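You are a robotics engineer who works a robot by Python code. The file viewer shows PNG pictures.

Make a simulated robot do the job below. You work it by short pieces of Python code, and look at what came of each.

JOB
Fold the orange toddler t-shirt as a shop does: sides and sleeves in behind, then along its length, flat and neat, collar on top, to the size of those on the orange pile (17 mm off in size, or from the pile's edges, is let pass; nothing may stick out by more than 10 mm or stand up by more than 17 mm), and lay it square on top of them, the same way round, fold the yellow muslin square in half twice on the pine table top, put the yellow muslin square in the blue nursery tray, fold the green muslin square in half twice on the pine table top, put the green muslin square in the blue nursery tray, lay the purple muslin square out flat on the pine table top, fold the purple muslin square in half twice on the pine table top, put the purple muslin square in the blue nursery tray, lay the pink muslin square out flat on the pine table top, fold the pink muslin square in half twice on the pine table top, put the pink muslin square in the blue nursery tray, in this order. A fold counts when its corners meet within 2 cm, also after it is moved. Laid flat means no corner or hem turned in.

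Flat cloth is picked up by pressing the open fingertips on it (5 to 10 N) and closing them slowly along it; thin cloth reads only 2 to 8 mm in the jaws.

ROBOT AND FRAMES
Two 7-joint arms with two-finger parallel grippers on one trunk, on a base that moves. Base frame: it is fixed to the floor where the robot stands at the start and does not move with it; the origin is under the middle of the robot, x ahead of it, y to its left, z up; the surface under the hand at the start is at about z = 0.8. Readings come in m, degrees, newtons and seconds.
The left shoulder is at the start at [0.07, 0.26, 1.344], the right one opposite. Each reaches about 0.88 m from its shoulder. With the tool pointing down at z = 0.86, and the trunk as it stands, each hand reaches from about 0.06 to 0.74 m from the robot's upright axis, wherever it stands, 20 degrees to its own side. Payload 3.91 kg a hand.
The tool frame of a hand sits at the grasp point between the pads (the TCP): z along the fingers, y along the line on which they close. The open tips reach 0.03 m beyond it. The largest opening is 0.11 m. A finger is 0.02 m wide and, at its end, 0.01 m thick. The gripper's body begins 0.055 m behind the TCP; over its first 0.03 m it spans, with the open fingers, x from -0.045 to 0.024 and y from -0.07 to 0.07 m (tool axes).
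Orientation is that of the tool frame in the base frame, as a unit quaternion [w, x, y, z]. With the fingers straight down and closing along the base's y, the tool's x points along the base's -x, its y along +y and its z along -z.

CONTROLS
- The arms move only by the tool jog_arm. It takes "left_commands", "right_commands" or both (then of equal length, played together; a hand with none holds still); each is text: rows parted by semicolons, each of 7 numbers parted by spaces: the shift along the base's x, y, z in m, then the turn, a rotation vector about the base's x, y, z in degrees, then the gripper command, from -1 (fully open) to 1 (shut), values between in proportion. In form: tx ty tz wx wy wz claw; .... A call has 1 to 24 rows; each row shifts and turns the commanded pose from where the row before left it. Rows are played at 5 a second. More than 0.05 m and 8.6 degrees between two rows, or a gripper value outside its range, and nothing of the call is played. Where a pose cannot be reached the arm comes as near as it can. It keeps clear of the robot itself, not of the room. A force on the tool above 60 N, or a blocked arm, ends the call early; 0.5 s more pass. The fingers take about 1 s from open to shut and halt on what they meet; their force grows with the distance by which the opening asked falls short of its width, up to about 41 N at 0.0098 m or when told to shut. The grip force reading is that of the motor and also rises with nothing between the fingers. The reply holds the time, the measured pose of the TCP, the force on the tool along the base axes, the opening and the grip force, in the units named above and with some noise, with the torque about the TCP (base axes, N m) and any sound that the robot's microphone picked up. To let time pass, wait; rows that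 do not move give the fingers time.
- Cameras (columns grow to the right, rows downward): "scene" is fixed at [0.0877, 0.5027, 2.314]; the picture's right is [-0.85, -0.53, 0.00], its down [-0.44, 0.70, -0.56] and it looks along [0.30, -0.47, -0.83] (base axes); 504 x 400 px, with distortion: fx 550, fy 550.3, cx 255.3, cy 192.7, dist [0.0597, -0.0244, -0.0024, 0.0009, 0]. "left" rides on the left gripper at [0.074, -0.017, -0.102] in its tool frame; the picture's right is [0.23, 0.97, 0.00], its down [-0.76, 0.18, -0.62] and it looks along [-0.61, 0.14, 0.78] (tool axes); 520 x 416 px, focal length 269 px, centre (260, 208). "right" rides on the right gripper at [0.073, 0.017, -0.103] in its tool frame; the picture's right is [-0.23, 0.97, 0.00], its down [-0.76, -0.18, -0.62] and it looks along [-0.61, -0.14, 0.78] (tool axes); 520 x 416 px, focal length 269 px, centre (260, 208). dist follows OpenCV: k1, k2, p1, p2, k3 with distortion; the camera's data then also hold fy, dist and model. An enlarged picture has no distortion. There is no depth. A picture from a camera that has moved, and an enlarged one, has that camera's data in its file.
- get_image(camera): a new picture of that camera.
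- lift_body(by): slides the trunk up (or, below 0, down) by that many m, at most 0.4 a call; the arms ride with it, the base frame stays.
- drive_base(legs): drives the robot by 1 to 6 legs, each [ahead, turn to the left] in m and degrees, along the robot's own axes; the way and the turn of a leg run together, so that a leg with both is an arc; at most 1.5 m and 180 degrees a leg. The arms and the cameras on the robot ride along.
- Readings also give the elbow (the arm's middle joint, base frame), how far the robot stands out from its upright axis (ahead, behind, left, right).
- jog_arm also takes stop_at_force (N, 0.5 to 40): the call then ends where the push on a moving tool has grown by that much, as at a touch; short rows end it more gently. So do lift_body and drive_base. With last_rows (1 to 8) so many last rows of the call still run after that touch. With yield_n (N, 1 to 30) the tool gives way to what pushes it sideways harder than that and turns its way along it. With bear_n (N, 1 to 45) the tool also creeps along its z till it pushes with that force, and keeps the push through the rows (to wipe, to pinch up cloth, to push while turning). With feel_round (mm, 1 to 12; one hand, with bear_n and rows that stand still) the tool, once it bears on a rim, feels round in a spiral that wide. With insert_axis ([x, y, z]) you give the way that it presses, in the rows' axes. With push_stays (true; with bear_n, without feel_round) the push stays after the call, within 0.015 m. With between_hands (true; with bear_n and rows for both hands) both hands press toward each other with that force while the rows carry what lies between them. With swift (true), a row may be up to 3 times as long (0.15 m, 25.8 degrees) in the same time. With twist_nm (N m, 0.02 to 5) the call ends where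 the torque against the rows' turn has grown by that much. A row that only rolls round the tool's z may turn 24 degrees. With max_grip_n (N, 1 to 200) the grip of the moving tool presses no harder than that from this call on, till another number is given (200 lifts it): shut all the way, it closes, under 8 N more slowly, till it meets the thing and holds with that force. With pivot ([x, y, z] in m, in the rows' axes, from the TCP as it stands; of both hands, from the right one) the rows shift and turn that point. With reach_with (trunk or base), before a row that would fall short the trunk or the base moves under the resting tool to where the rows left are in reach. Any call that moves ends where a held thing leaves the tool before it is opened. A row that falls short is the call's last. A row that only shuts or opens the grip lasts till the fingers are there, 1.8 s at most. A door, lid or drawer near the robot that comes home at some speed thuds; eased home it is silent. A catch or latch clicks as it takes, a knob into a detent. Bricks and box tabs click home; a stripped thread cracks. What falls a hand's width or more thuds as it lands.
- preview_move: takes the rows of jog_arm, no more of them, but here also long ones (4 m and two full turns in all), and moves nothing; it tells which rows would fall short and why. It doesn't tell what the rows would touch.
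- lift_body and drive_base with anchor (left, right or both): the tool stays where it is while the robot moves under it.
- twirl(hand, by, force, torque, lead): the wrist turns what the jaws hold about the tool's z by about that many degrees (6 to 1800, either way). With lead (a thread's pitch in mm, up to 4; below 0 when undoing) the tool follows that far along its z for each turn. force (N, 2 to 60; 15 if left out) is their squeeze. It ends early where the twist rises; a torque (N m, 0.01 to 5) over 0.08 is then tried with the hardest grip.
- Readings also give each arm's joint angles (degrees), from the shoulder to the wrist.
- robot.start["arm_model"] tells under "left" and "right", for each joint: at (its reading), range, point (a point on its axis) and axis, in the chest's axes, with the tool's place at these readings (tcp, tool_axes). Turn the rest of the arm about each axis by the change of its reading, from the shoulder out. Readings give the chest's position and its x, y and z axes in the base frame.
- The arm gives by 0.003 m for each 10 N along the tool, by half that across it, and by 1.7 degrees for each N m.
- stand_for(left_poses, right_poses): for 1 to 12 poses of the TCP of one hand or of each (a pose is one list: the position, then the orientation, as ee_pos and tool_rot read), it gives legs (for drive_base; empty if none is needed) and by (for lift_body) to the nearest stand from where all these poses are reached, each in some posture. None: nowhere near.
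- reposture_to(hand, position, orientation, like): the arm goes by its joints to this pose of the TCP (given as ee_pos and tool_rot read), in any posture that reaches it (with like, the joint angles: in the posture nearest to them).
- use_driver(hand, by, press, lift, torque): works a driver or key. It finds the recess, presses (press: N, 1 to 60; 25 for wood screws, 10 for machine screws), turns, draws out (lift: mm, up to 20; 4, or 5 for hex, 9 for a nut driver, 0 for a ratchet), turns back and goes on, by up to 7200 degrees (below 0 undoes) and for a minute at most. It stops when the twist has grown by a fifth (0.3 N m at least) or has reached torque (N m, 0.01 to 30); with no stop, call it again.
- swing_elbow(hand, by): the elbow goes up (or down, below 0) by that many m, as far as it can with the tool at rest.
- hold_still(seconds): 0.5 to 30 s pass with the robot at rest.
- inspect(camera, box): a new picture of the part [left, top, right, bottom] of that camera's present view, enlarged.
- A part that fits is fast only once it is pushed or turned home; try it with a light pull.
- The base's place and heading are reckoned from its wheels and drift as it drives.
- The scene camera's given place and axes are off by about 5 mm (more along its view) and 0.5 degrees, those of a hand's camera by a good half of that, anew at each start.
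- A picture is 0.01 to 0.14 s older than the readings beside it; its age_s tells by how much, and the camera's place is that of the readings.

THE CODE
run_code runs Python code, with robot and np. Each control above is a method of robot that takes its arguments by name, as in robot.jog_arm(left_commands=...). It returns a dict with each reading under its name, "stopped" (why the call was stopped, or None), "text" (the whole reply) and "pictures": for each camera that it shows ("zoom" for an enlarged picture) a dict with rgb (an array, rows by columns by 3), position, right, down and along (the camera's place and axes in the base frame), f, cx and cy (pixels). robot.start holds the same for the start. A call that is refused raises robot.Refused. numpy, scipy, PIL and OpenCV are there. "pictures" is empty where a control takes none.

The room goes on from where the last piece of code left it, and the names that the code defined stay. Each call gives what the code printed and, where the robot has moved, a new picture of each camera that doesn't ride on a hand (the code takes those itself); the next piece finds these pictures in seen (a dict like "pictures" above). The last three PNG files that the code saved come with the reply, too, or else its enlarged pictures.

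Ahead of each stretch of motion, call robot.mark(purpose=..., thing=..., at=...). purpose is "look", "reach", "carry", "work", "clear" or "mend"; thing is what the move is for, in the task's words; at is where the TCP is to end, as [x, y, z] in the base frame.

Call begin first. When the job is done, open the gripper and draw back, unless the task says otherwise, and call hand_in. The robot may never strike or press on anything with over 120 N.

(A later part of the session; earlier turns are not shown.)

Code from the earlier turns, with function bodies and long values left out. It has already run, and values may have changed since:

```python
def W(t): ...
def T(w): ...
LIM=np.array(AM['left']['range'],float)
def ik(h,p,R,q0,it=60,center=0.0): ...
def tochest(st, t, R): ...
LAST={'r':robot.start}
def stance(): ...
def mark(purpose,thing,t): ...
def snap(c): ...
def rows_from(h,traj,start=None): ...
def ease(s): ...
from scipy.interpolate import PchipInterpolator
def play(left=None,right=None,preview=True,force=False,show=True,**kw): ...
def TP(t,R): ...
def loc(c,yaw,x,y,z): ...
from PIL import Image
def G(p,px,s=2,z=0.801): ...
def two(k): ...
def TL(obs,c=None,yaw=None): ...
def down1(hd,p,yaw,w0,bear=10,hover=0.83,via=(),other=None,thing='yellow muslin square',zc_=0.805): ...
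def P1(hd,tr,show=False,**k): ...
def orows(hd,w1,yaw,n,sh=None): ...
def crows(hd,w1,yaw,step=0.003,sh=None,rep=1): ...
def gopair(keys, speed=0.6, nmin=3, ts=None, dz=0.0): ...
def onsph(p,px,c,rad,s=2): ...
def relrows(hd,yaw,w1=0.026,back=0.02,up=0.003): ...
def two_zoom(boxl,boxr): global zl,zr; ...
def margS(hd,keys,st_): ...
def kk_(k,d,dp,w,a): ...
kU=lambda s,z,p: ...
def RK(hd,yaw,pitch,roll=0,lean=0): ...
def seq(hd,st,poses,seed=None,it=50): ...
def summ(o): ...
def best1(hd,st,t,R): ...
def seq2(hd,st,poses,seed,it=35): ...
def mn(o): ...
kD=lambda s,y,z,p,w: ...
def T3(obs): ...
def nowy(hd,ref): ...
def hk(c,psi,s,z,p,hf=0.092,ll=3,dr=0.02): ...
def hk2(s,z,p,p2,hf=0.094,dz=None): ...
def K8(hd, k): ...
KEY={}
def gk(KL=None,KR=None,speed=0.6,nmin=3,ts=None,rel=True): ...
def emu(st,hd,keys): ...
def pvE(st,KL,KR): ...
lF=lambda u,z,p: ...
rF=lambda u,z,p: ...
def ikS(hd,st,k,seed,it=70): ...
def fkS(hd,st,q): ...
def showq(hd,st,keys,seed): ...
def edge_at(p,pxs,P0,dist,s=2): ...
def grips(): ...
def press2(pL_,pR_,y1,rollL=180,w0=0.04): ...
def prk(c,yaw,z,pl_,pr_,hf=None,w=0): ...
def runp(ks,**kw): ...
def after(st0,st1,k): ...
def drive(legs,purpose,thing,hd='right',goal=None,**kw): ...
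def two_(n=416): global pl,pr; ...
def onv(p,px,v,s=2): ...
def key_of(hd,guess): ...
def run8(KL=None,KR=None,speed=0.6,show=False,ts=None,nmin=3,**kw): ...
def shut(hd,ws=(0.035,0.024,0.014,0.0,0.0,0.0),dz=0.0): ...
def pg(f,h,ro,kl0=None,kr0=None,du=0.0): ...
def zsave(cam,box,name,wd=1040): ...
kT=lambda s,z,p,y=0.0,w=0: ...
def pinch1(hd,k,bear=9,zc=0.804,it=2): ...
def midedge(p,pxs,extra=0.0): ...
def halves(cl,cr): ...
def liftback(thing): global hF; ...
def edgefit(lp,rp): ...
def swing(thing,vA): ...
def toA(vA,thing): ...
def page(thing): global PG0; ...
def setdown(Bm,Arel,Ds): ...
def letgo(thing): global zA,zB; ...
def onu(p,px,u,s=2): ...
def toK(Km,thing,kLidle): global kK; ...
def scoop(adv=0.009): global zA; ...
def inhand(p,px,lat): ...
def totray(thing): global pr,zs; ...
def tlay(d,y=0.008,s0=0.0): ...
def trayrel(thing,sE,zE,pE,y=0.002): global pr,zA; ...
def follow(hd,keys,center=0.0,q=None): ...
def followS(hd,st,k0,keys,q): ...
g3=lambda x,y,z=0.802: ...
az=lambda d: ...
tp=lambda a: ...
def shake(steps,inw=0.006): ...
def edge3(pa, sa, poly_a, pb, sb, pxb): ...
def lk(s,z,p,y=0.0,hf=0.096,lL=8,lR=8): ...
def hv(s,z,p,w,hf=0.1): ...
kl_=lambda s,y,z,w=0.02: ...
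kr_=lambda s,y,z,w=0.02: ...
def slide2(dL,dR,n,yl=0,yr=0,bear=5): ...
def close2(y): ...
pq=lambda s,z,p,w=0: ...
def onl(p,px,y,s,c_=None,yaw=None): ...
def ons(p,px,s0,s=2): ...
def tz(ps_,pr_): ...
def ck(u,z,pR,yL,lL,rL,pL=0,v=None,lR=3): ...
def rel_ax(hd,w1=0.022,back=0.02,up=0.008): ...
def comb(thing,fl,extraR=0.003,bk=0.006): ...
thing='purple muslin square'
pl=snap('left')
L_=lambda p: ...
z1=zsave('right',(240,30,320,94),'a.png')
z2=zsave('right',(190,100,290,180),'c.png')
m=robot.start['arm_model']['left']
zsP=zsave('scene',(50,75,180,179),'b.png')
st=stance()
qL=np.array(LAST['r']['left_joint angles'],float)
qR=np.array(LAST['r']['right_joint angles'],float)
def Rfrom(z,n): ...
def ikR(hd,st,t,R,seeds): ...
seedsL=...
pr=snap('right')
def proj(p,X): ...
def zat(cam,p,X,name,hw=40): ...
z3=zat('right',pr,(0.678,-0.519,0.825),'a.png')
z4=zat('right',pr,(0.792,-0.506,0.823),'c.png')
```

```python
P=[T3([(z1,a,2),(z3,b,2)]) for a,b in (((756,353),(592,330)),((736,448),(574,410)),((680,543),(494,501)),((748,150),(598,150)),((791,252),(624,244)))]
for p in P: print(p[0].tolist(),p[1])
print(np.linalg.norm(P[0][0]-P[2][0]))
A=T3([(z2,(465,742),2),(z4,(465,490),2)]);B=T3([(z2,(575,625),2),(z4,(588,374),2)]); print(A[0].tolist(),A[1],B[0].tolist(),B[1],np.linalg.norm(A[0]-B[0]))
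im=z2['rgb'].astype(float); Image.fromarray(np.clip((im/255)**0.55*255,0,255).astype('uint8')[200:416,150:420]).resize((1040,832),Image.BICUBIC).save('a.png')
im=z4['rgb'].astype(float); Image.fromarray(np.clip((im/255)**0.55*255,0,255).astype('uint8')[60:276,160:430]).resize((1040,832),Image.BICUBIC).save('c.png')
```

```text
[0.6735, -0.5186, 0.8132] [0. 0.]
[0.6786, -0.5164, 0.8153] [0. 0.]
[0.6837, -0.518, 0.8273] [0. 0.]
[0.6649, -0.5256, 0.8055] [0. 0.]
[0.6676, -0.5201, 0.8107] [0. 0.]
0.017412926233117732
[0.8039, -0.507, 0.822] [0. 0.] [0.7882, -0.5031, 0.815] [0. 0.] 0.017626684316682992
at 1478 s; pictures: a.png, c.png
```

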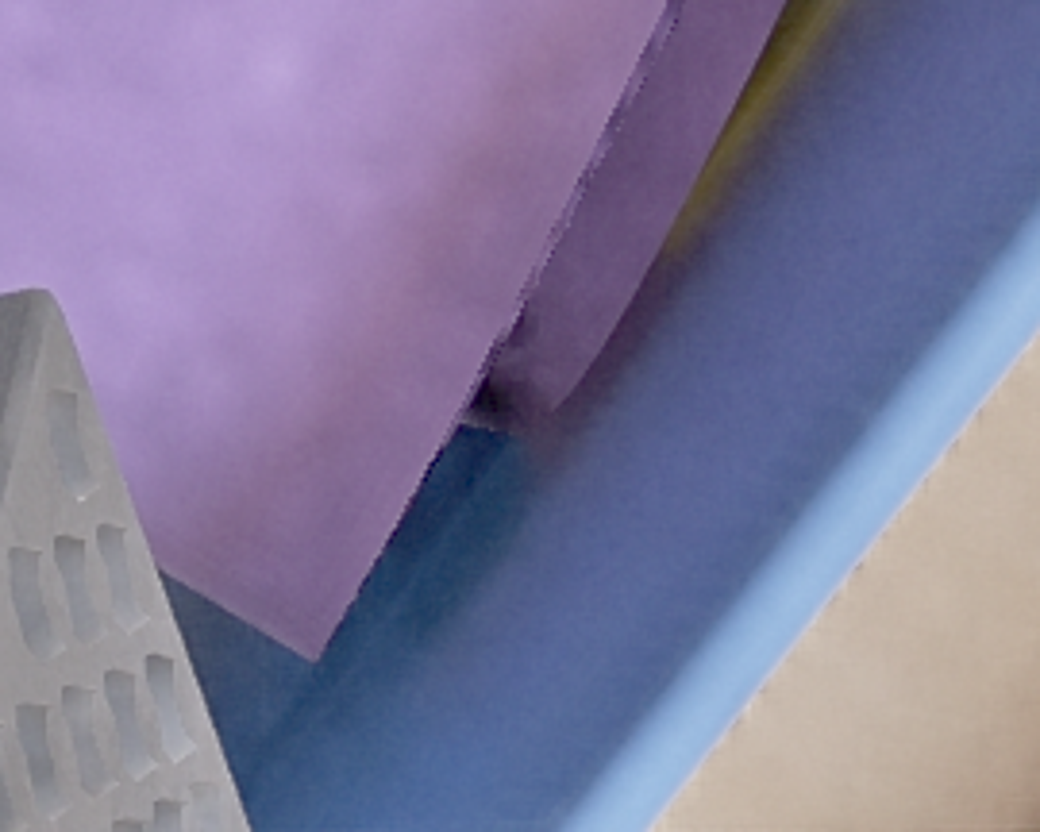

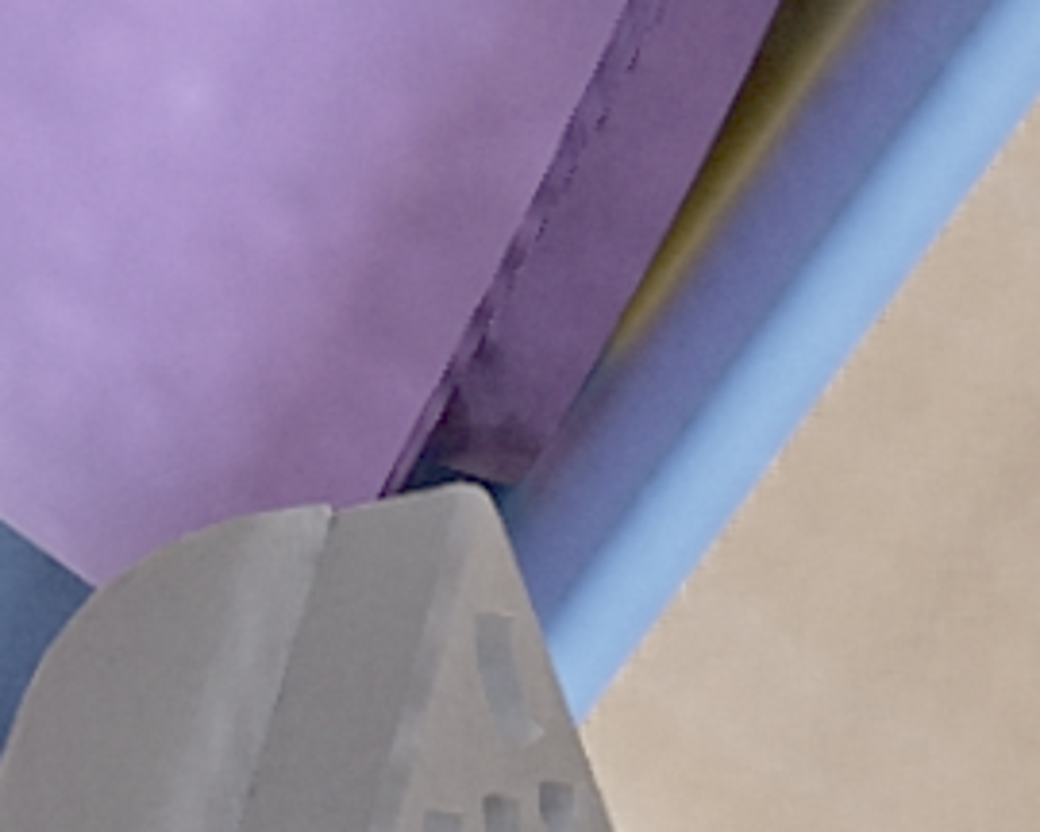

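```python
thing='pink muslin square'
sP=1040/zsP['rgb'].shape[1]
for u_ in (0.865,0.875,0.885): print(u_,[onu(zsP,x,u_,sP).round(3) for x in ((258,752),(890,445),(213,673))])
KLa=[(0.66,0.31,0.975,8,45,0.036,22,0),(0.75,0.385,1.015,16,110,0.038,42,0),(0.832,0.415,1.055,24,157,0.04,50,0)]
KRa=[(0.68,-0.30,1.01,-28,40,0.036,18,0),(0.75,-0.05,1.025,-18,108,0.038,42,0),(0.832,0.10,1.055,-24,157,0.04,50,0)]
follow('left',KLa,center=0.1); follow('right',KRa,center=0.1); print(pvE(stance(),KLa,KRa))
```

```text
0.865 [array([0.865, 0.388, 1.101]), array([0.865, 0.139, 1.1  ]), array([0.865, 0.391, 1.148])]
0.875 [array([0.875, 0.387, 1.089]), array([0.875, 0.136, 1.088]), array([0.875, 0.39 , 1.137])]
0.885 [array([0.885, 0.386, 1.077]), array([0.885, 0.132, 1.076]), array([0.885, 0.389, 1.125])]
0 [0.604 0.251 0.98 ] [ 100.   42. -111.  124.  -68.   -2.   81.] elb [0.511 0.486 1.311] e0.000
4 [0.612 0.27  0.985] [  97.   51. -107.  130.  -65.  -14.   75.] elb [0.47  0.526 1.291] e0.000
8 [0.625 0.296 0.991] [ 84.  64. -95. 133. -54. -28.  56.] elb [0.393 0.572 1.245] e0.000
12 [0.644 0.325 0.996] [ 57.  76. -82. 131. -16. -32.  14.] elb [0.302 0.596 1.207] e0.000
16 [0.67  0.356 0.999] [ 36.  76. -77. 121.  21. -14. -18.] elb [0.277 0.593 1.175] e0.000
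20 [0.701 0.384 1.003] [ 27.  68. -71. 104.  37.   9. -31.] elb [0.288 0.575 1.125] e0.000
24 [0.737 0.405 1.011] [ 26.  57. -63.  84.  43.  30. -39.] elb [0.318 0.541 1.07 ] e0.000
28 [0.773 0.42  1.021] [ 29.  45. -53.  63.  45.  52. -45.] elb [0.367 0.493 1.03 ] e0.000
32 [0.802 0.429 1.032] [ 36.  35. -43.  43.  40.  72. -53.] elb [0.425 0.445 1.021] e0.000
35 [0.816 0.433 1.037] [ 41.  31. -37.  33.  30.  82. -65.] elb [0.455 0.428 1.032] e0.000
0 [ 0.65  -0.487  1.015] [ 113.   74. -117.  123.  -81.   -9.   94.] elb [ 0.449 -0.632  1.306] e0.000
4 [ 0.65  -0.452  1.02 ] [ 111.   71. -114.  130.  -81.  -14.  101.] elb [ 0.463 -0.624  1.309] e0.000
8 [ 0.652 -0.401  1.026] [ 112.   65. -117.  139.  -78.  -24.  111.] elb [ 0.498 -0.601  1.324] e0.000
12 [ 0.656 -0.34   1.031] [ 125.   43. -147.  144.  -55.  -42.  119.] elb [ 0.563 -0.509  1.411] e0.009
16 [ 0.662 -0.273  1.032] [ 116.   25. -147.  144.  -58.  -61.  132.] elb [ 0.625 -0.404  1.4  ] e0.029
20 [ 0.675 -0.203  1.028] [  98.   30. -142.  144.  -12. -101.   67.] elb [ 0.641 -0.428  1.292] e0.002
24 [ 0.694 -0.135  1.022] [  64.   29.  -96.  133.  -80. -115.   82.] elb [ 0.61  -0.417  1.112] e0.003
28 [ 0.719 -0.072  1.018] [  94.    0. -147.  119.  -40. -115.   84.] elb [ 0.664 -0.237  1.267] e0.027
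32 [ 0.747 -0.017  1.02 ] [  91.   -8. -147.  104.  -50. -115.   84.] elb [ 0.652 -0.185  1.249] e0.037
36 [0.775 0.028 1.026] [  87.  -14. -147.   87.  -64. -115.   86.] elb [ 0.636 -0.146  1.225] e0.042
40 [0.8   0.061 1.032] [  85.  -18. -147.   78.  -65. -115.   79.] elb [ 0.624 -0.123  1.214] e0.049
44 [0.816 0.082 1.037] [  84.  -20. -147.   70.  -73. -115.   81.] elb [ 0.615 -0.109  1.203] e0.057
44 [0.816 0.082 1.037] [  84.  -20. -147.   70.  -73. -115.   81.] elb [ 0.615 -0.109  1.203] e0.057
right hand would fall short: row 1, 2, 3 (row 1: joint 3, 4 at its end (1 is at the shoulder); short by 0.064 m and 12.0 degrees; another posture of the arm reaches the last pose; with reach_with the robot looks for a place from which the rows are in reach)
at 1478 s; pictures: scene
```

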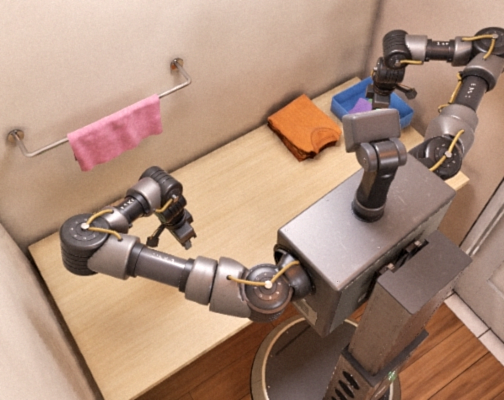

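```python
st=stance()
def fol(hd,tr,q,st=None,every=4,pr_=True):
    st=st or stance(); q=np.array(q,float); out=[]
    for i,(p,R,w) in enumerate(tr):
        pc,Rr,Rc,c=tochest(st,p,R); q,e,pts=ik(hd,pc,Rr,q,it=25); P=[Rc@x+c for x in pts]; out.append((q.copy(),e,P,p+R@[0,0,0.03],p+R@[0.073,0,-0.103]))
    if pr_:
        for i in list(range(0,len(tr),every))+[len(tr)-1]:
            q_,e,P,t,cam=out[i]; print(i,'tip',t.round(2),q_.round(0),'elb',P[3].round(2),'w',P[5].round(2),'cam',cam.round(2),'e%.3f'%e)
    return out
def jpath(hd,qs,n,w):
    f=PchipInterpolator(np.linspace(0,1,len(qs)),np.array(qs,float)); o=[]
    for i in range(1,n+1):
        p,R,_=fkS(hd,stance(),f(ease(i/n))); o.append((p,R,w))
    return o
qL=np.array(LAST['r']['left_joint angles'],float); qR=np.array(LAST['r']['right_joint angles'],float)
kLg=(0.835,0.413,1.05,24,155,0.04,50,0); kRg=(0.835,0.105,1.05,-24,150,0.04,54,0)
for hd,k,q0,seeds in (('left',kLg,qL,([41,31,-37,33,30,82,-65],[50,35,-70,40,50,70,-55])),('right',kRg,qR,([41,0,-37,53,30,62,-65],[50,10,-70,50,50,50,-55],[60,0,-100,50,-50,-70,100]))):
    for s in seeds:
        q,e=ikS(hd,st,k,s); print(hd,q.round(0),'%.3f'%e,fkS(hd,st,q)[2][3].round(2))
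```

```text
left [ 39.  32. -37.  37.  23.  79. -71.] 0.000 [0.44 0.44 1.03]
left [ 40.  32. -37.  36.  26.  80. -68.] 0.000 [0.45 0.43 1.03]
right [  39.    5.  -73.   69.   41.   18. -103.] 0.000 [ 0.53 -0.27  0.98]
right [  41.    5.  -77.   68.   45.   16. -100.] 0.000 [ 0.54 -0.27  0.99]
right [  74.  -23. -147.   53.  -84. -115.   99.] 0.059 [ 0.59 -0.1   1.15]
at 1478 s; pictures: none, as the robot has not moved
```

```python
qLg=ikS('left',st,kLg,[41,31,-37,33,30,82,-65])[0]; qRg=ikS('right',st,kRg,[41,5,-77,68,45,16,-100])[0]
TL=jpath('left',[qL,qLg],36,0.04); TR=jpath('right',[qR,qRg],36,0.04)
oL=fol('left',TL,qL); oR=fol('right',TR,qR)
```

```text
0 tip [0.61 0.24 0.95] [  99.   40. -110.  122.  -68.    0.   80.] elb [0.52 0.48 1.31] w [0.61 0.26 1.17] cam [0.6  0.32 1.07] e0.000
4 tip [0.63 0.18 0.96] [  96.   40. -107.  116.  -60.    6.   69.] elb [0.52 0.48 1.29] w [0.63 0.25 1.16] cam [0.63 0.29 1.06] e0.000
8 tip [0.67 0.12 0.98] [  91.   39. -102.  107.  -48.   15.   54.] elb [0.53 0.47 1.27] w [0.68 0.24 1.16] cam [0.69 0.25 1.05] e0.000
12 tip [0.73 0.07 1.03] [ 85.  38. -96.  96. -32.  27.  36.] elb [0.53 0.47 1.24] w [0.72 0.25 1.15] cam [0.76 0.21 1.05] e0.000
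16 tip [0.8  0.07 1.1 ] [ 78.  38. -90.  84. -13.  38.  18.] elb [0.53 0.46 1.2 ] w [0.77 0.28 1.14] cam [0.84 0.22 1.08] e0.000
20 tip [0.86 0.13 1.14] [ 69.  37. -82.  71.   7.  48.   2.] elb [0.51 0.46 1.16] w [0.8  0.34 1.1 ] cam [0.89 0.28 1.1 ] e0.000
24 tip [0.89 0.23 1.14] [ 59.  35. -71.  56.  26.  58. -13.] elb [0.5  0.45 1.11] w [0.8  0.41 1.05] cam [0.9  0.38 1.1 ] e0.000
28 tip [0.88 0.32 1.11] [ 50.  31. -58.  41.  40.  69. -27.] elb [0.49 0.42 1.06] w [0.77 0.48 0.99] cam [0.85 0.47 1.07] e0.000
32 tip [0.85 0.39 1.07] [ 46.  27. -44.  28.  44.  81. -42.] elb [0.48 0.41 1.04] w [0.73 0.52 0.95] cam [0.8  0.52 1.04] e0.000
35 tip [0.83 0.41 1.05] [ 44.  27. -38.  23.  44.  86. -51.] elb [0.48 0.4  1.03] w [0.71 0.54 0.92] cam [0.76 0.54 1.02] e0.000
0 tip [ 0.66 -0.49  0.98] [ 114.   73. -119.  121.  -79.   -8.   91.] elb [ 0.45 -0.63  1.31] w [ 0.62 -0.47  1.2 ] cam [ 0.59 -0.53  1.11] e0.000
4 tip [ 0.7  -0.43  0.98] [ 110.   68. -118.  117.  -70.   -6.   78.] elb [ 0.48 -0.61  1.31] w [ 0.66 -0.44  1.19] cam [ 0.64 -0.51  1.1 ] e0.000
8 tip [ 0.75 -0.34  0.97] [ 104.   60. -116.  112.  -55.   -3.   57.] elb [ 0.53 -0.58  1.31] w [ 0.7  -0.4   1.17] cam [ 0.72 -0.44  1.07] e0.000
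12 tip [ 0.79 -0.22  0.96] [  96.   51. -113.  105.  -36.    1.   33.] elb [ 0.57 -0.54  1.28] w [ 0.73 -0.33  1.14] cam [ 0.79 -0.34  1.05] e0.000
16 tip [ 0.82 -0.08  0.97] [  86.   41. -110.   97.  -16.    5.    7.] elb [ 0.61 -0.48  1.24] w [ 0.76 -0.25  1.1 ] cam [ 0.84 -0.22  1.03] e0.000
20 tip [0.82 0.03 1.  ] [  77.   31. -107.   89.    6.    8.  -18.] elb [ 0.63 -0.43  1.18] w [ 0.77 -0.17  1.06] cam [ 0.86 -0.11  1.04] e0.000
24 tip [0.83 0.1  1.03] [  68.   21. -105.   81.   28.    8.  -42.] elb [ 0.63 -0.37  1.12] w [ 0.76 -0.11  1.02] cam [ 0.85 -0.05  1.06] e0.000
28 tip [0.83 0.12 1.05] [  60.   13. -103.   72.   46.    7.  -62.] elb [ 0.61 -0.32  1.07] w [ 0.74 -0.07  0.98] cam [ 0.82 -0.03  1.05] e0.000
32 tip [0.84 0.11 1.05] [  54.    7. -102.   65.   59.    5.  -77.] elb [ 0.59 -0.28  1.04] w [ 0.72 -0.04  0.95] cam [ 0.78 -0.03  1.04] e0.000
35 tip [0.84 0.1  1.05] [  51.    5. -101.   62.   65.    4.  -85.] elb [ 0.58 -0.26  1.02] w [ 0.7  -0.03  0.94] cam [ 0.77 -0.03  1.03] e0.000
at 1478 s; pictures: none, as the robot has not moved
```

```python
KLa=[(0.735,0.23,0.96,6,24,0.036,22,0),(0.805,0.28,0.99,12,82,0.038,43,0),(0.828,0.36,1.03,20,130,0.04,49,0),kLg]
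KRa=[(0.75,-0.34,0.985,-28,12,0.036,14,0),(0.815,-0.08,0.985,-14,50,0.038,42,0),(0.83,0.06,1.025,-14,112,0.04,52,0),kRg]
TL,TR=gk([KEY['left']]+KLa,[KEY['right']]+KRa,speed=0.8); print(len(TL))
oL=fol('left',TL,qL); oR=fol('right',TR,qR)
cP=np.array([0.615,0.0,0.8]); yP=8
def pk(s,z,p,l,dy,y=0.0,hf=0.11):
    return (*loc(cP,yP,s,y+hf,z),yP-dy,p,0,l,0),(*loc(cP,yP,s,y-hf,z),yP+dy,p,0,l,0)
g0=((0.872,0.375,1.105,24,155,0,50,0),(0.872,0.15,1.105,-24,150,0,54,0))
pull=[((0.82,0.335,1.095,14,125,0,48,0),(0.825,0.112,1.095,-12,122,0,50,0)),((0.755,0.26,1.085,6,85,0,46,0),(0.765,0.04,1.085,0,85,0,47,0)),((0.725,0.19,1.075,6,50,0,45,0),(0.745,-0.03,1.075,6,50,0,45,0)),pk(0.185,1.06,35,45,0)]
lay=[pk(0.15,1.036,35,45,0),pk(0.09,1.005,37,44,2),pk(0.035,0.968,40,42,5),pk(-0.025,0.915,44,36,12),pk(-0.075,0.862,47,24,24),pk(-0.105,0.826,46,10,38),pk(-0.113,0.815,45,4,42)]
seq=[g0]+pull+lay
TL2,TR2=gk([k[0] for k in seq],[k[1] for k in seq],speed=0.7,rel=False)
print('L');o2=fol('left',TL2,oL[-1][0]); print('R');o3=fol('right',TR2,oR[-1][0])
```

```text
42
0 tip [0.61 0.24 0.95] [ 100.   41. -110.  122.  -68.   -1.   80.] elb [0.52 0.48 1.31] w [0.61 0.27 1.17] cam [0.6  0.33 1.07] e0.000
4 tip [0.65 0.24 0.95] [  98.   42. -109.  117.  -63.   -3.   73.] elb [0.51 0.49 1.3 ] w [0.63 0.27 1.17] cam [0.63 0.33 1.07] e0.000
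8 tip [0.71 0.23 0.96] [  95.   45. -107.  113.  -54.   -9.   62.] elb [0.5  0.5  1.29] w [0.64 0.29 1.16] cam [0.67 0.34 1.06] e0.000
12 tip [0.75 0.23 0.96] [  89.   51. -105.  113.  -38.  -17.   47.] elb [0.47 0.53 1.26] w [0.64 0.31 1.13] cam [0.69 0.35 1.04] e0.000
16 tip [0.78 0.25 0.97] [  76.   58. -103.  112.   -6.  -19.   16.] elb [0.42 0.55 1.21] w [0.62 0.35 1.08] cam [0.71 0.37 1.02] e0.000
20 tip [0.8  0.27 0.99] [  64.   59. -103.  103.   24.   -6.  -11.] elb [0.4  0.55 1.16] w [0.62 0.39 1.02] cam [0.73 0.4  1.  ] e0.000
24 tip [0.81 0.3  1.  ] [  56.   55. -102.   90.   44.    9.  -24.] elb [0.4  0.54 1.13] w [0.63 0.42 0.98] cam [0.74 0.43 1.  ] e0.000
28 tip [0.82 0.34 1.02] [ 51.  49. -98.  73.  58.  22. -28.] elb [0.41 0.51 1.09] w [0.65 0.45 0.95] cam [0.75 0.47 1.  ] e0.000
32 tip [0.83 0.37 1.03] [ 46.  41. -88.  50.  71.  36. -25.] elb [0.43 0.47 1.06] w [0.67 0.49 0.93] cam [0.76 0.5  1.01] e0.000
36 tip [0.83 0.39 1.04] [ 42.  28. -55.  28.  67.  69. -27.] elb [0.46 0.41 1.02] w [0.7  0.52 0.93] cam [0.76 0.52 1.02] e0.000
40 tip [0.83 0.41 1.05] [ 44.  26. -39.  22.  49.  86. -45.] elb [0.48 0.4  1.03] w [0.71 0.54 0.92] cam [0.76 0.54 1.02] e0.000
41 tip [0.84 0.41 1.05] [ 45.  25. -37.  20.  46.  89. -49.] elb [0.48 0.4  1.04] w [0.71 0.54 0.92] cam [0.76 0.54 1.02] e0.000
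0 tip [ 0.66 -0.49  0.98] [ 114.   73. -119.  121.  -80.   -8.   93.] elb [ 0.45 -0.63  1.31] w [ 0.62 -0.47  1.2 ] cam [ 0.59 -0.53  1.11] e0.000
4 tip [ 0.69 -0.45  0.98] [ 112.   68. -118.  120.  -75.   -8.   93.] elb [ 0.48 -0.61  1.32] w [ 0.65 -0.44  1.2 ] cam [ 0.62 -0.5   1.11] e0.000
8 tip [ 0.73 -0.39  0.98] [ 109.   61. -116.  117.  -68.   -8.   91.] elb [ 0.52 -0.59  1.32] w [ 0.67 -0.4   1.2 ] cam [ 0.66 -0.46  1.1 ] e0.000
12 tip [ 0.76 -0.31  0.98] [ 105.   54. -113.  116.  -59.  -11.   88.] elb [ 0.56 -0.56  1.32] w [ 0.69 -0.34  1.19] cam [ 0.69 -0.39  1.09] e0.000
16 tip [ 0.79 -0.2   0.98] [  97.   48. -111.  118.  -43.  -27.   78.] elb [ 0.59 -0.52  1.29] w [ 0.68 -0.28  1.16] cam [ 0.72 -0.31  1.06] e0.000
20 tip [ 0.81 -0.1   0.98] [  83.   42. -109.  117.  -12.  -44.   44.] elb [ 0.61 -0.49  1.22] w [ 0.66 -0.21  1.1 ] cam [ 0.74 -0.23  1.02] e0.000
24 tip [ 0.82 -0.03  0.99] [  71.   31. -113.  110.   33.  -49.   -6.] elb [ 0.62 -0.43  1.15] w [ 0.65 -0.15  1.05] cam [ 0.75 -0.16  1.01] e0.000
28 tip [0.83 0.03 1.01] [  65.   20. -118.   97.   61.  -36.  -41.] elb [ 0.62 -0.36  1.1 ] w [ 0.65 -0.1   1.  ] cam [ 0.76 -0.11  1.01] e0.000
32 tip [0.83 0.07 1.03] [  63.   12. -121.   81.   70.  -23.  -54.] elb [ 0.62 -0.31  1.08] w [ 0.67 -0.07  0.97] cam [ 0.77 -0.07  1.02] e0.000
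36 tip [0.83 0.09 1.04] [  61.    5. -123.   67.   75.  -16.  -65.] elb [ 0.61 -0.27  1.07] w [ 0.69 -0.05  0.95] cam [ 0.77 -0.05  1.03] e0.000
40 tip [0.83 0.1  1.05] [  59.    1. -124.   57.   78.  -13.  -72.] elb [ 0.6  -0.24  1.06] w [ 0.7  -0.03  0.94] cam [ 0.77 -0.03  1.03] e0.000
41 tip [0.84 0.1  1.05] [  59.    1. -124.   56.   78.  -13.  -73.] elb [ 0.6  -0.24  1.06] w [ 0.7  -0.03  0.94] cam [ 0.77 -0.03  1.03] e0.000
L
0 tip [0.87 0.37 1.1 ] [ 50.  25. -55.  23.  65.  71. -31.] elb [0.5  0.39 1.05] w [0.74 0.5  0.98] cam [0.8  0.5  1.08] e0.000
4 tip [0.85 0.36 1.1 ] [ 55.  35. -99.  35.  84.  33. -13.] elb [0.48 0.44 1.08] w [0.72 0.49 0.99] cam [0.78 0.49 1.08] e0.000
8 tip [0.83 0.34 1.1 ] [  66.   47. -119.   67.   76.   19.  -21.] elb [0.46 0.51 1.14] w [0.68 0.47 1.  ] cam [0.76 0.48 1.07] e0.000
12 tip [0.8  0.31 1.09] [  76.   56. -127.   90.   63.   13.  -22.] elb [0.43 0.55 1.19] w [0.63 0.45 1.03] cam [0.74 0.45 1.08] e0.000
16 tip [0.77 0.28 1.09] [  88.   62. -133.  108.   44.    4.  -16.] elb [0.4  0.57 1.24] w [0.6  0.42 1.08] cam [0.71 0.42 1.08] e0.000
20 tip [0.74 0.23 1.08] [ 100.   63. -135.  121.   22.   -8.    2.] elb [0.4  0.57 1.28] w [0.58 0.37 1.13] cam [0.69 0.38 1.1 ] e0.000
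24 tip [0.73 0.19 1.07] [ 111.   55. -136.  124.    3.  -11.   31.] elb [0.43 0.55 1.33] w [0.59 0.33 1.18] cam [0.68 0.33 1.1 ] e0.000
28 tip [0.78 0.13 1.06] [ 110.   40. -132.  111.   -4.   -5.   54.] elb [0.51 0.48 1.35] w [0.67 0.27 1.18] cam [0.74 0.27 1.09] e0.000
32 tip [0.7  0.12 1.01] [ 104.   44. -135.  125.    1.  -19.   44.] elb [0.49 0.5  1.32] w [0.59 0.26 1.14] cam [0.66 0.26 1.05] e0.000
36 tip [0.63 0.11 0.96] [  92.   47. -136.  134.   11.  -31.   24.] elb [0.48 0.51 1.26] w [0.52 0.25 1.09] cam [0.59 0.25 1.  ] e0.000
40 tip [0.57 0.11 0.91] [  75.   48. -134.  137.   23.  -38.   -2.] elb [0.46 0.52 1.18] w [0.46 0.24 1.04] cam [0.54 0.25 0.96] e0.000
44 tip [0.53 0.1  0.87] [  58.   47. -131.  137.   35.  -43.  -29.] elb [0.43 0.51 1.1 ] w [0.41 0.23 1.  ] cam [0.5  0.23 0.93] e0.000
48 tip [0.5  0.09 0.83] [  48.   44. -128.  136.   43.  -49.  -47.] elb [0.41 0.49 1.06] w [0.39 0.21 0.98] cam [0.47 0.22 0.91] e0.000
52 tip [0.49 0.09 0.81] [  38.   42. -123.  135.   53.  -53.  -66.] elb [0.38 0.47 1.02] w [0.37 0.19 0.97] cam [0.46 0.21 0.91] e0.000
52 tip [0.49 0.09 0.81] [  38.   42. -123.  135.   53.  -53.  -66.] elb [0.38 0.47 1.02] w [0.37 0.19 0.97] cam [0.46 0.21 0.91] e0.000
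R
0 tip [0.87 0.15 1.1 ] [  65.   -4. -120.   52.   70.  -16.  -67.] elb [ 0.61 -0.21  1.09] w [0.74 0.01 0.99] cam [0.8  0.01 1.09] e0.000
4 tip [0.85 0.14 1.1 ] [  65.    0. -119.   63.   70.  -19.  -65.] elb [ 0.62 -0.23  1.1 ] w [0.71 0.   1.  ] cam [0.79 0.   1.08] e0.000
8 tip [0.83 0.12 1.1 ] [  67.    6. -118.   79.   69.  -24.  -62.] elb [ 0.63 -0.27  1.1 ] w [ 0.68 -0.02  1.01] cam [ 0.78 -0.02  1.08] e0.000
12 tip [0.8  0.09 1.09] [  69.   13. -117.   96.   65.  -32.  -56.] elb [ 0.64 -0.32  1.12] w [ 0.65 -0.05  1.04] cam [ 0.75 -0.05  1.08] e0.000
16 tip [0.77 0.06 1.09] [  74.   23. -118.  113.   55.  -40.  -40.] elb [ 0.64 -0.38  1.15] w [ 0.62 -0.1   1.08] cam [ 0.73 -0.09  1.09] e0.000
20 tip [0.75 0.01 1.08] [  88.   32. -121.  124.   27.  -45.    0.] elb [ 0.64 -0.43  1.24] w [ 0.62 -0.15  1.13] cam [ 0.72 -0.13  1.09] e0.000
24 tip [ 0.75 -0.03  1.07] [ 104.   38. -126.  125.    1.  -28.   40.] elb [ 0.62 -0.47  1.33] w [ 0.65 -0.2   1.18] cam [ 0.73 -0.18  1.1 ] e0.000
28 tip [ 0.81 -0.08  1.06] [ 107.   39. -129.  106.   -5.    2.   50.] elb [ 0.61 -0.48  1.34] w [ 0.74 -0.25  1.18] cam [ 0.81 -0.23  1.09] e0.000
32 tip [ 0.73 -0.09  1.01] [ 103.   45. -132.  121.   -1.  -11.   41.] elb [ 0.59 -0.51  1.31] w [ 0.66 -0.26  1.14] cam [ 0.73 -0.24  1.05] e0.000
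36 tip [ 0.66 -0.1   0.96] [  93.   48. -134.  130.    6.  -22.   24.] elb [ 0.58 -0.53  1.26] w [ 0.59 -0.27  1.09] cam [ 0.66 -0.25  1.  ] e0.000
40 tip [ 0.6  -0.11  0.91] [  80.   50. -135.  134.   16.  -30.    2.] elb [ 0.57 -0.54  1.2 ] w [ 0.53 -0.28  1.04] cam [ 0.61 -0.26  0.96] e0.000
44 tip [ 0.56 -0.12  0.87] [  66.   49. -134.  134.   26.  -36.  -21.] elb [ 0.54 -0.54  1.14] w [ 0.48 -0.27  1.  ] cam [ 0.57 -0.26  0.93] e0.000
48 tip [ 0.53 -0.12  0.83] [  57.   47. -133.  134.   32.  -42.  -37.] elb [ 0.53 -0.53  1.1 ] w [ 0.45 -0.26  0.98] cam [ 0.54 -0.25  0.91] e0.000
52 tip [ 0.52 -0.12  0.81] [  49.   45. -130.  134.   40.  -48.  -52.] elb [ 0.51 -0.52  1.07] w [ 0.43 -0.25  0.97] cam [ 0.52 -0.25  0.91] e0.000
52 tip [ 0.52 -0.12  0.81] [  49.   45. -130.  134.   40.  -48.  -52.] elb [ 0.51 -0.52  1.07] w [ 0.43 -0.25  0.97] cam [ 0.52 -0.25  0.91] e0.000
at 1478 s; pictures: none, as the robot has not moved
```

```python
def summ(o): 
    E=np.array([x[2][3] for x in o]); Wr=np.array([x[2][5] for x in o]); Q=np.array([x[0] for x in o])
    return 'elb v %.3f..%.3f zmin %.2f | wrist v max %.3f zmin %.2f | e %.3f | margin %.0f | end %s'%(E[:,1].min(),E[:,1].max(),E[:,2].min(),Wr[:,1].max(),Wr[:,2].min(),max(x[1] for x in o),np.min(np.minimum(Q-LIM[:,0],LIM[:,1]-Q)),Q[-1].round(0))
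for nm,(ya,pi,le) in (('a',(24,155,50)),('b',(12,145,44)),('c',(15,140,46)),('d',(8,145,38))):
    kLg=(0.835,0.408,1.05,ya,pi,0.04,le,0)
    KLa=[(0.76,0.20,0.955,2,22,0.036,20,0),(0.83,0.235,0.985,4,78,0.038,le-6,0),(0.838,0.33,1.02,ya*0.7,pi-24,0.04,le-2,0),kLg]
    TL,_=gk([KEY['left']]+KLa,None,speed=0.8); oL=fol('left',TL,qL,pr_=False); print(nm,'in ',summ(oL))
    g0l=(0.872,0.375,1.105,ya,pi,0,le,0)
    sq=[g0l,(0.845,0.33,1.10,ya*0.5,pi-30,0,le-2,0),(0.805,0.255,1.09,0,80,0,43,0),(0.765,0.175,1.075,0,45,0,42,0),pk(0.185,1.06,35,42,0)[0]]
    T2,_=gk(sq,None,speed=0.7,rel=False); o2=fol('left',T2,oL[-1][0],pr_=False); print(nm,'out',summ(o2))
```

```text
a in  elb v 0.397..0.533 zmin 1.02 | wrist v max 0.538 zmin 0.92 | e 0.000 | margin 13 | end [ 44.  25. -38.  21.  48.  87. -48.]
a out elb v 0.392..0.549 zmin 1.05 | wrist v max 0.502 zmin 0.98 | e 0.000 | margin 0 | end [ 114.   37. -136.  112.   -3.   -7.   57.]
b in  elb v 0.396..0.532 zmin 1.02 | wrist v max 0.539 zmin 0.92 | e 0.000 | margin 13 | end [ 45.  25. -37.  21.  45.  89. -36.]
b out elb v 0.392..0.543 zmin 1.05 | wrist v max 0.503 zmin 0.98 | e 0.000 | margin 0 | end [ 117.   34. -143.  112.    2.   -7.   59.]
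c in  elb v 0.414..0.533 zmin 1.03 | wrist v max 0.535 zmin 0.93 | e 0.000 | margin 14 | end [ 43.  29. -50.  27.  60.  74. -22.]
c out elb v 0.426..0.557 zmin 1.07 | wrist v max 0.500 zmin 0.99 | e 0.000 | margin 7 | end [ 108.   41. -126.  112.  -11.   -7.   55.]
d in  elb v 0.385..0.530 zmin 1.02 | wrist v max 0.528 zmin 0.91 | e 0.000 | margin 9 | end [ 45.  23. -31.  19.  41.  92. -37.]
d out elb v 0.377..0.548 zmin 1.05 | wrist v max 0.492 zmin 0.97 | e 0.000 | margin 0 | end [ 114.   37. -137.  112.   -3.   -7.   58.]
at 1478 s; pictures: none, as the robot has not moved
```

```python
kLg=(0.835,0.41,1.052,12,145,0.04,44,0); kRg=(0.835,0.11,1.052,-14,145,0.04,46,0)
KLa=[(0.76,0.20,0.955,2,22,0.036,20,0),(0.83,0.235,0.985,4,78,0.038,38,0),(0.836,0.33,1.02,8.4,121,0.04,42,0),kLg]
KRa=[(0.75,-0.34,0.985,-28,12,0.036,14,0),(0.82,-0.08,0.985,-12,55,0.038,38,0),(0.833,0.055,1.025,-10,115,0.04,45,0),kRg]
TL,TR=gk([KEY['left']]+KLa,[KEY['right']]+KRa,speed=0.85); print(len(TL)); print(summ(fol('left',TL,qL,pr_=False))); print(summ(fol('right',TR,qR,pr_=False)))
idx=np.unique(np.round(np.linspace(0,len(TL)-1,24)).astype(int))
print(robot.preview_move(left_commands=';'.join(rows_from('left',[TL[i] for i in idx])),right_commands=';'.join(rows_from('right',[TR[i] for i in idx])))['text'][:500])
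```

```text
37
elb v 0.397..0.532 zmin 1.02 | wrist v max 0.541 zmin 0.92 | e 0.000 | margin 13 | end [ 45.  25. -37.  21.  45.  89. -35.]
elb v -0.629..-0.213 zmin 1.05 | wrist v max -0.022 zmin 0.93 | e 0.000 | margin 3 | end [  57.   -3. -124.   44.   81.  -10.  -58.]
every row is in reach
at 1478 s; pictures: scene
```

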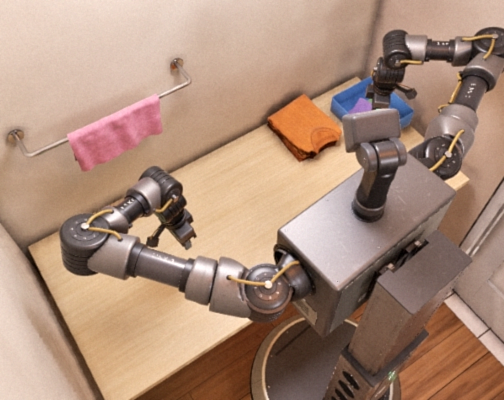

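```python
mark('reach',thing,K8('left',kLg)[0])
r=play(TL[:22],TR[:22],show=True)
eL=T(r['left_elbow']) if 'left_elbow' in r else None; print(eL, fol('left',TL[:22],qL,pr_=False)[-1][2][3].round(3))
two_(416); plA,prA=pl,pr
```

```text
t=1482.8 stance [ 0.192 -0.039  5.657  1.268]
  l p [0.807 0.267 0.993] z [ 0.82 -0.57 -0.02] x [ 0.57  0.82 -0.02] w 0.0382 g 0.0 F [ 1.8  0.2 -0.6] q [  60   52 -102   93   32    3  -18] elb [0.43 0.53 1.14]
  r p [ 0.8   -0.059  0.997] z [ 0.82  0.5  -0.3 ] x [ 0.44 -0.86 -0.25] w 0.0372 g 0.1 F [-0.4  0.  -0.3] q [  73   32 -115  112   32  -53   -4] elb [ 0.62 -0.44  1.16]
[0.429 0.526 1.136] [0.431 0.526 1.137]
at 1483 s; pictures: scene, a.png, c.png
```

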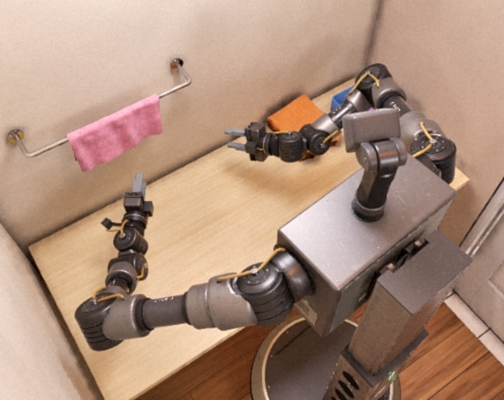

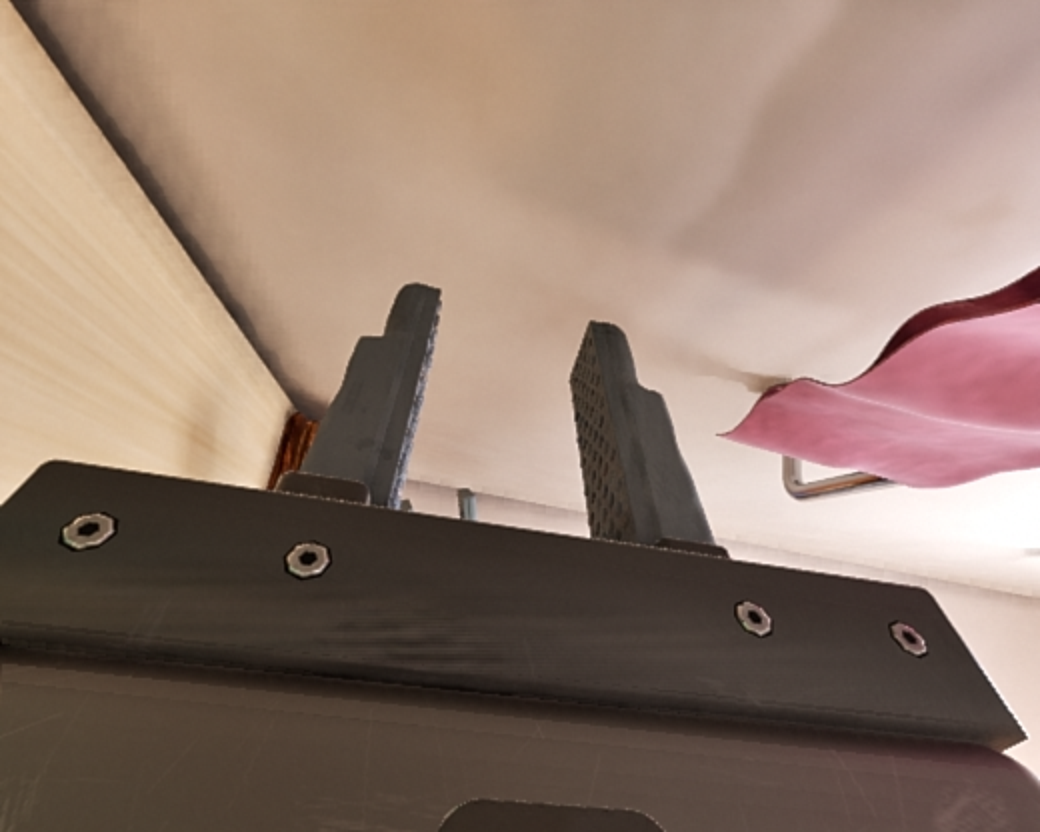

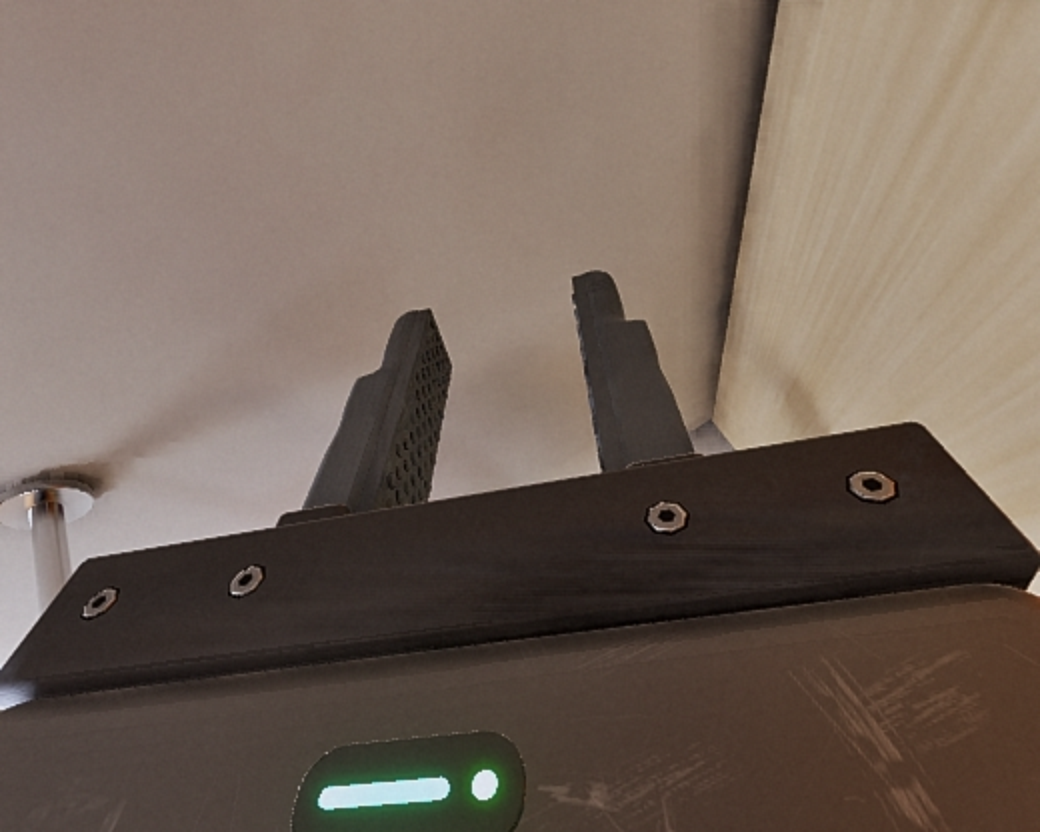

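```python
X,e=T3([(plA,(717,434),2),(zsP,(890,445),sP)]); print(X,e)
if X[2]>1.075:
    r=play(TL[22:],TR[22:],show=True)
    if r is not None and not r.get('stopped'): KEY['left'],KEY['right']=kLg,kRg
    two_(300); zs=zsave('scene',(50,75,180,179),'b.png')
```

```text
[0.856 0.144 1.114] [0.002 0.002]
t=1486.3 stance [ 0.192 -0.038  5.663  1.268]
  l p [0.819 0.428 1.034] z [ 0.55 -0.59  0.59] x [0.24 0.79 0.57] w 0.0382 g 0.1 F [ 1.8 -0.3 -0.7] q [ 44  26 -37  22  45  88 -36] elb [0.48 0.4  1.04]
  r p [0.818 0.093 1.034] z [0.56 0.6  0.57] x [ 0.23 -0.77  0.59] w 0.0403 g 0.0 F [-0.5  0.4 -0.2] q [  51    0 -104   51   70    7  -68] elb [ 0.57 -0.23  1.02]
at 1486 s; pictures: scene, a.png, c.png, b.png
```

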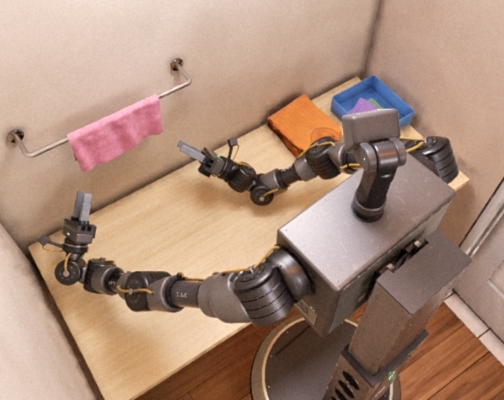

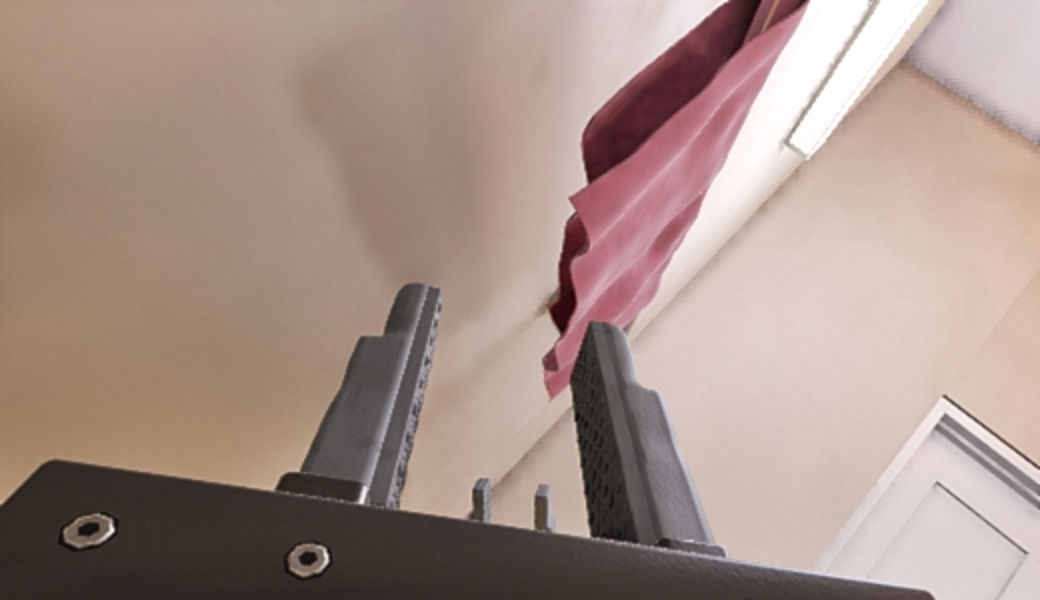

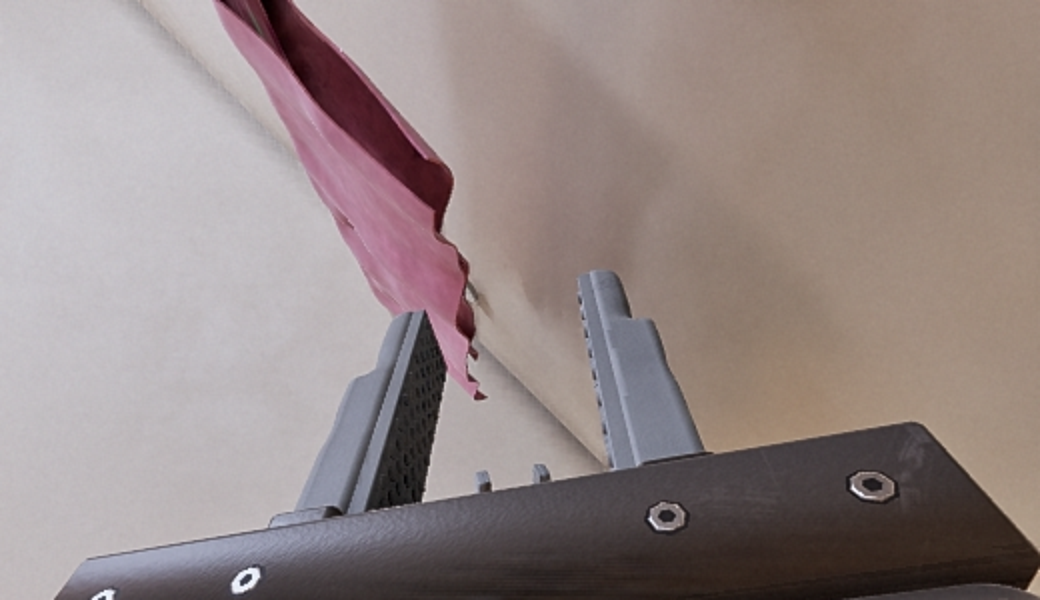

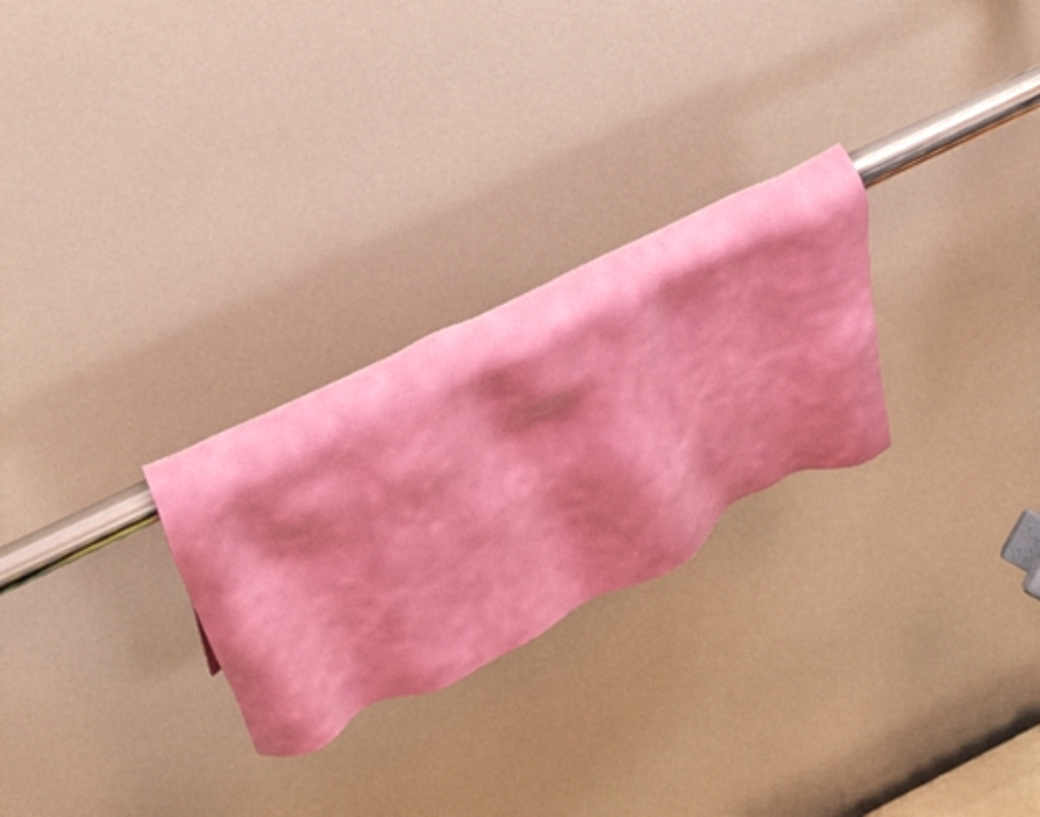

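```python
plB,prB2=pl,pr
zl=zsave('left',(240,40,360,136),'a.png'); zr=zsave('right',(160,50,280,146),'c.png')
print('FL',T3([(pl,(569,198),2),(zsP,(258,752),sP)]),T3([(pl,(569,198),2),(pr,(486,398),2)]))
print('FR',T3([(pr,(437,212),2),(zsP,(890,445),sP)]),T3([(pr,(437,212),2),(plA,(717,434),2)]),T3([(pl,(551,400),2),(plA,(717,434),2)]))
print('BL',T3([(pl,(584,133),2),(zsP,(213,673),sP)]))
print('BR',onv(pr,(447,165),0.14))
```

```text
FL (array([0.86 , 0.39 , 1.109]), array([0.002, 0.002])) (array([0.862, 0.39 , 1.11 ]), array([0.001, 0.001]))
FR (array([0.856, 0.142, 1.112]), array([0., 0.])) (array([0.857, 0.146, 1.114]), array([0., 0.])) (array([0.858, 0.14 , 1.119]), array([0.002, 0.002]))
BL (array([0.876, 0.39 , 1.135]), array([0.001, 0.001]))
BR [0.871 0.14  1.122]
at 1486 s; pictures: a.png, c.png
```

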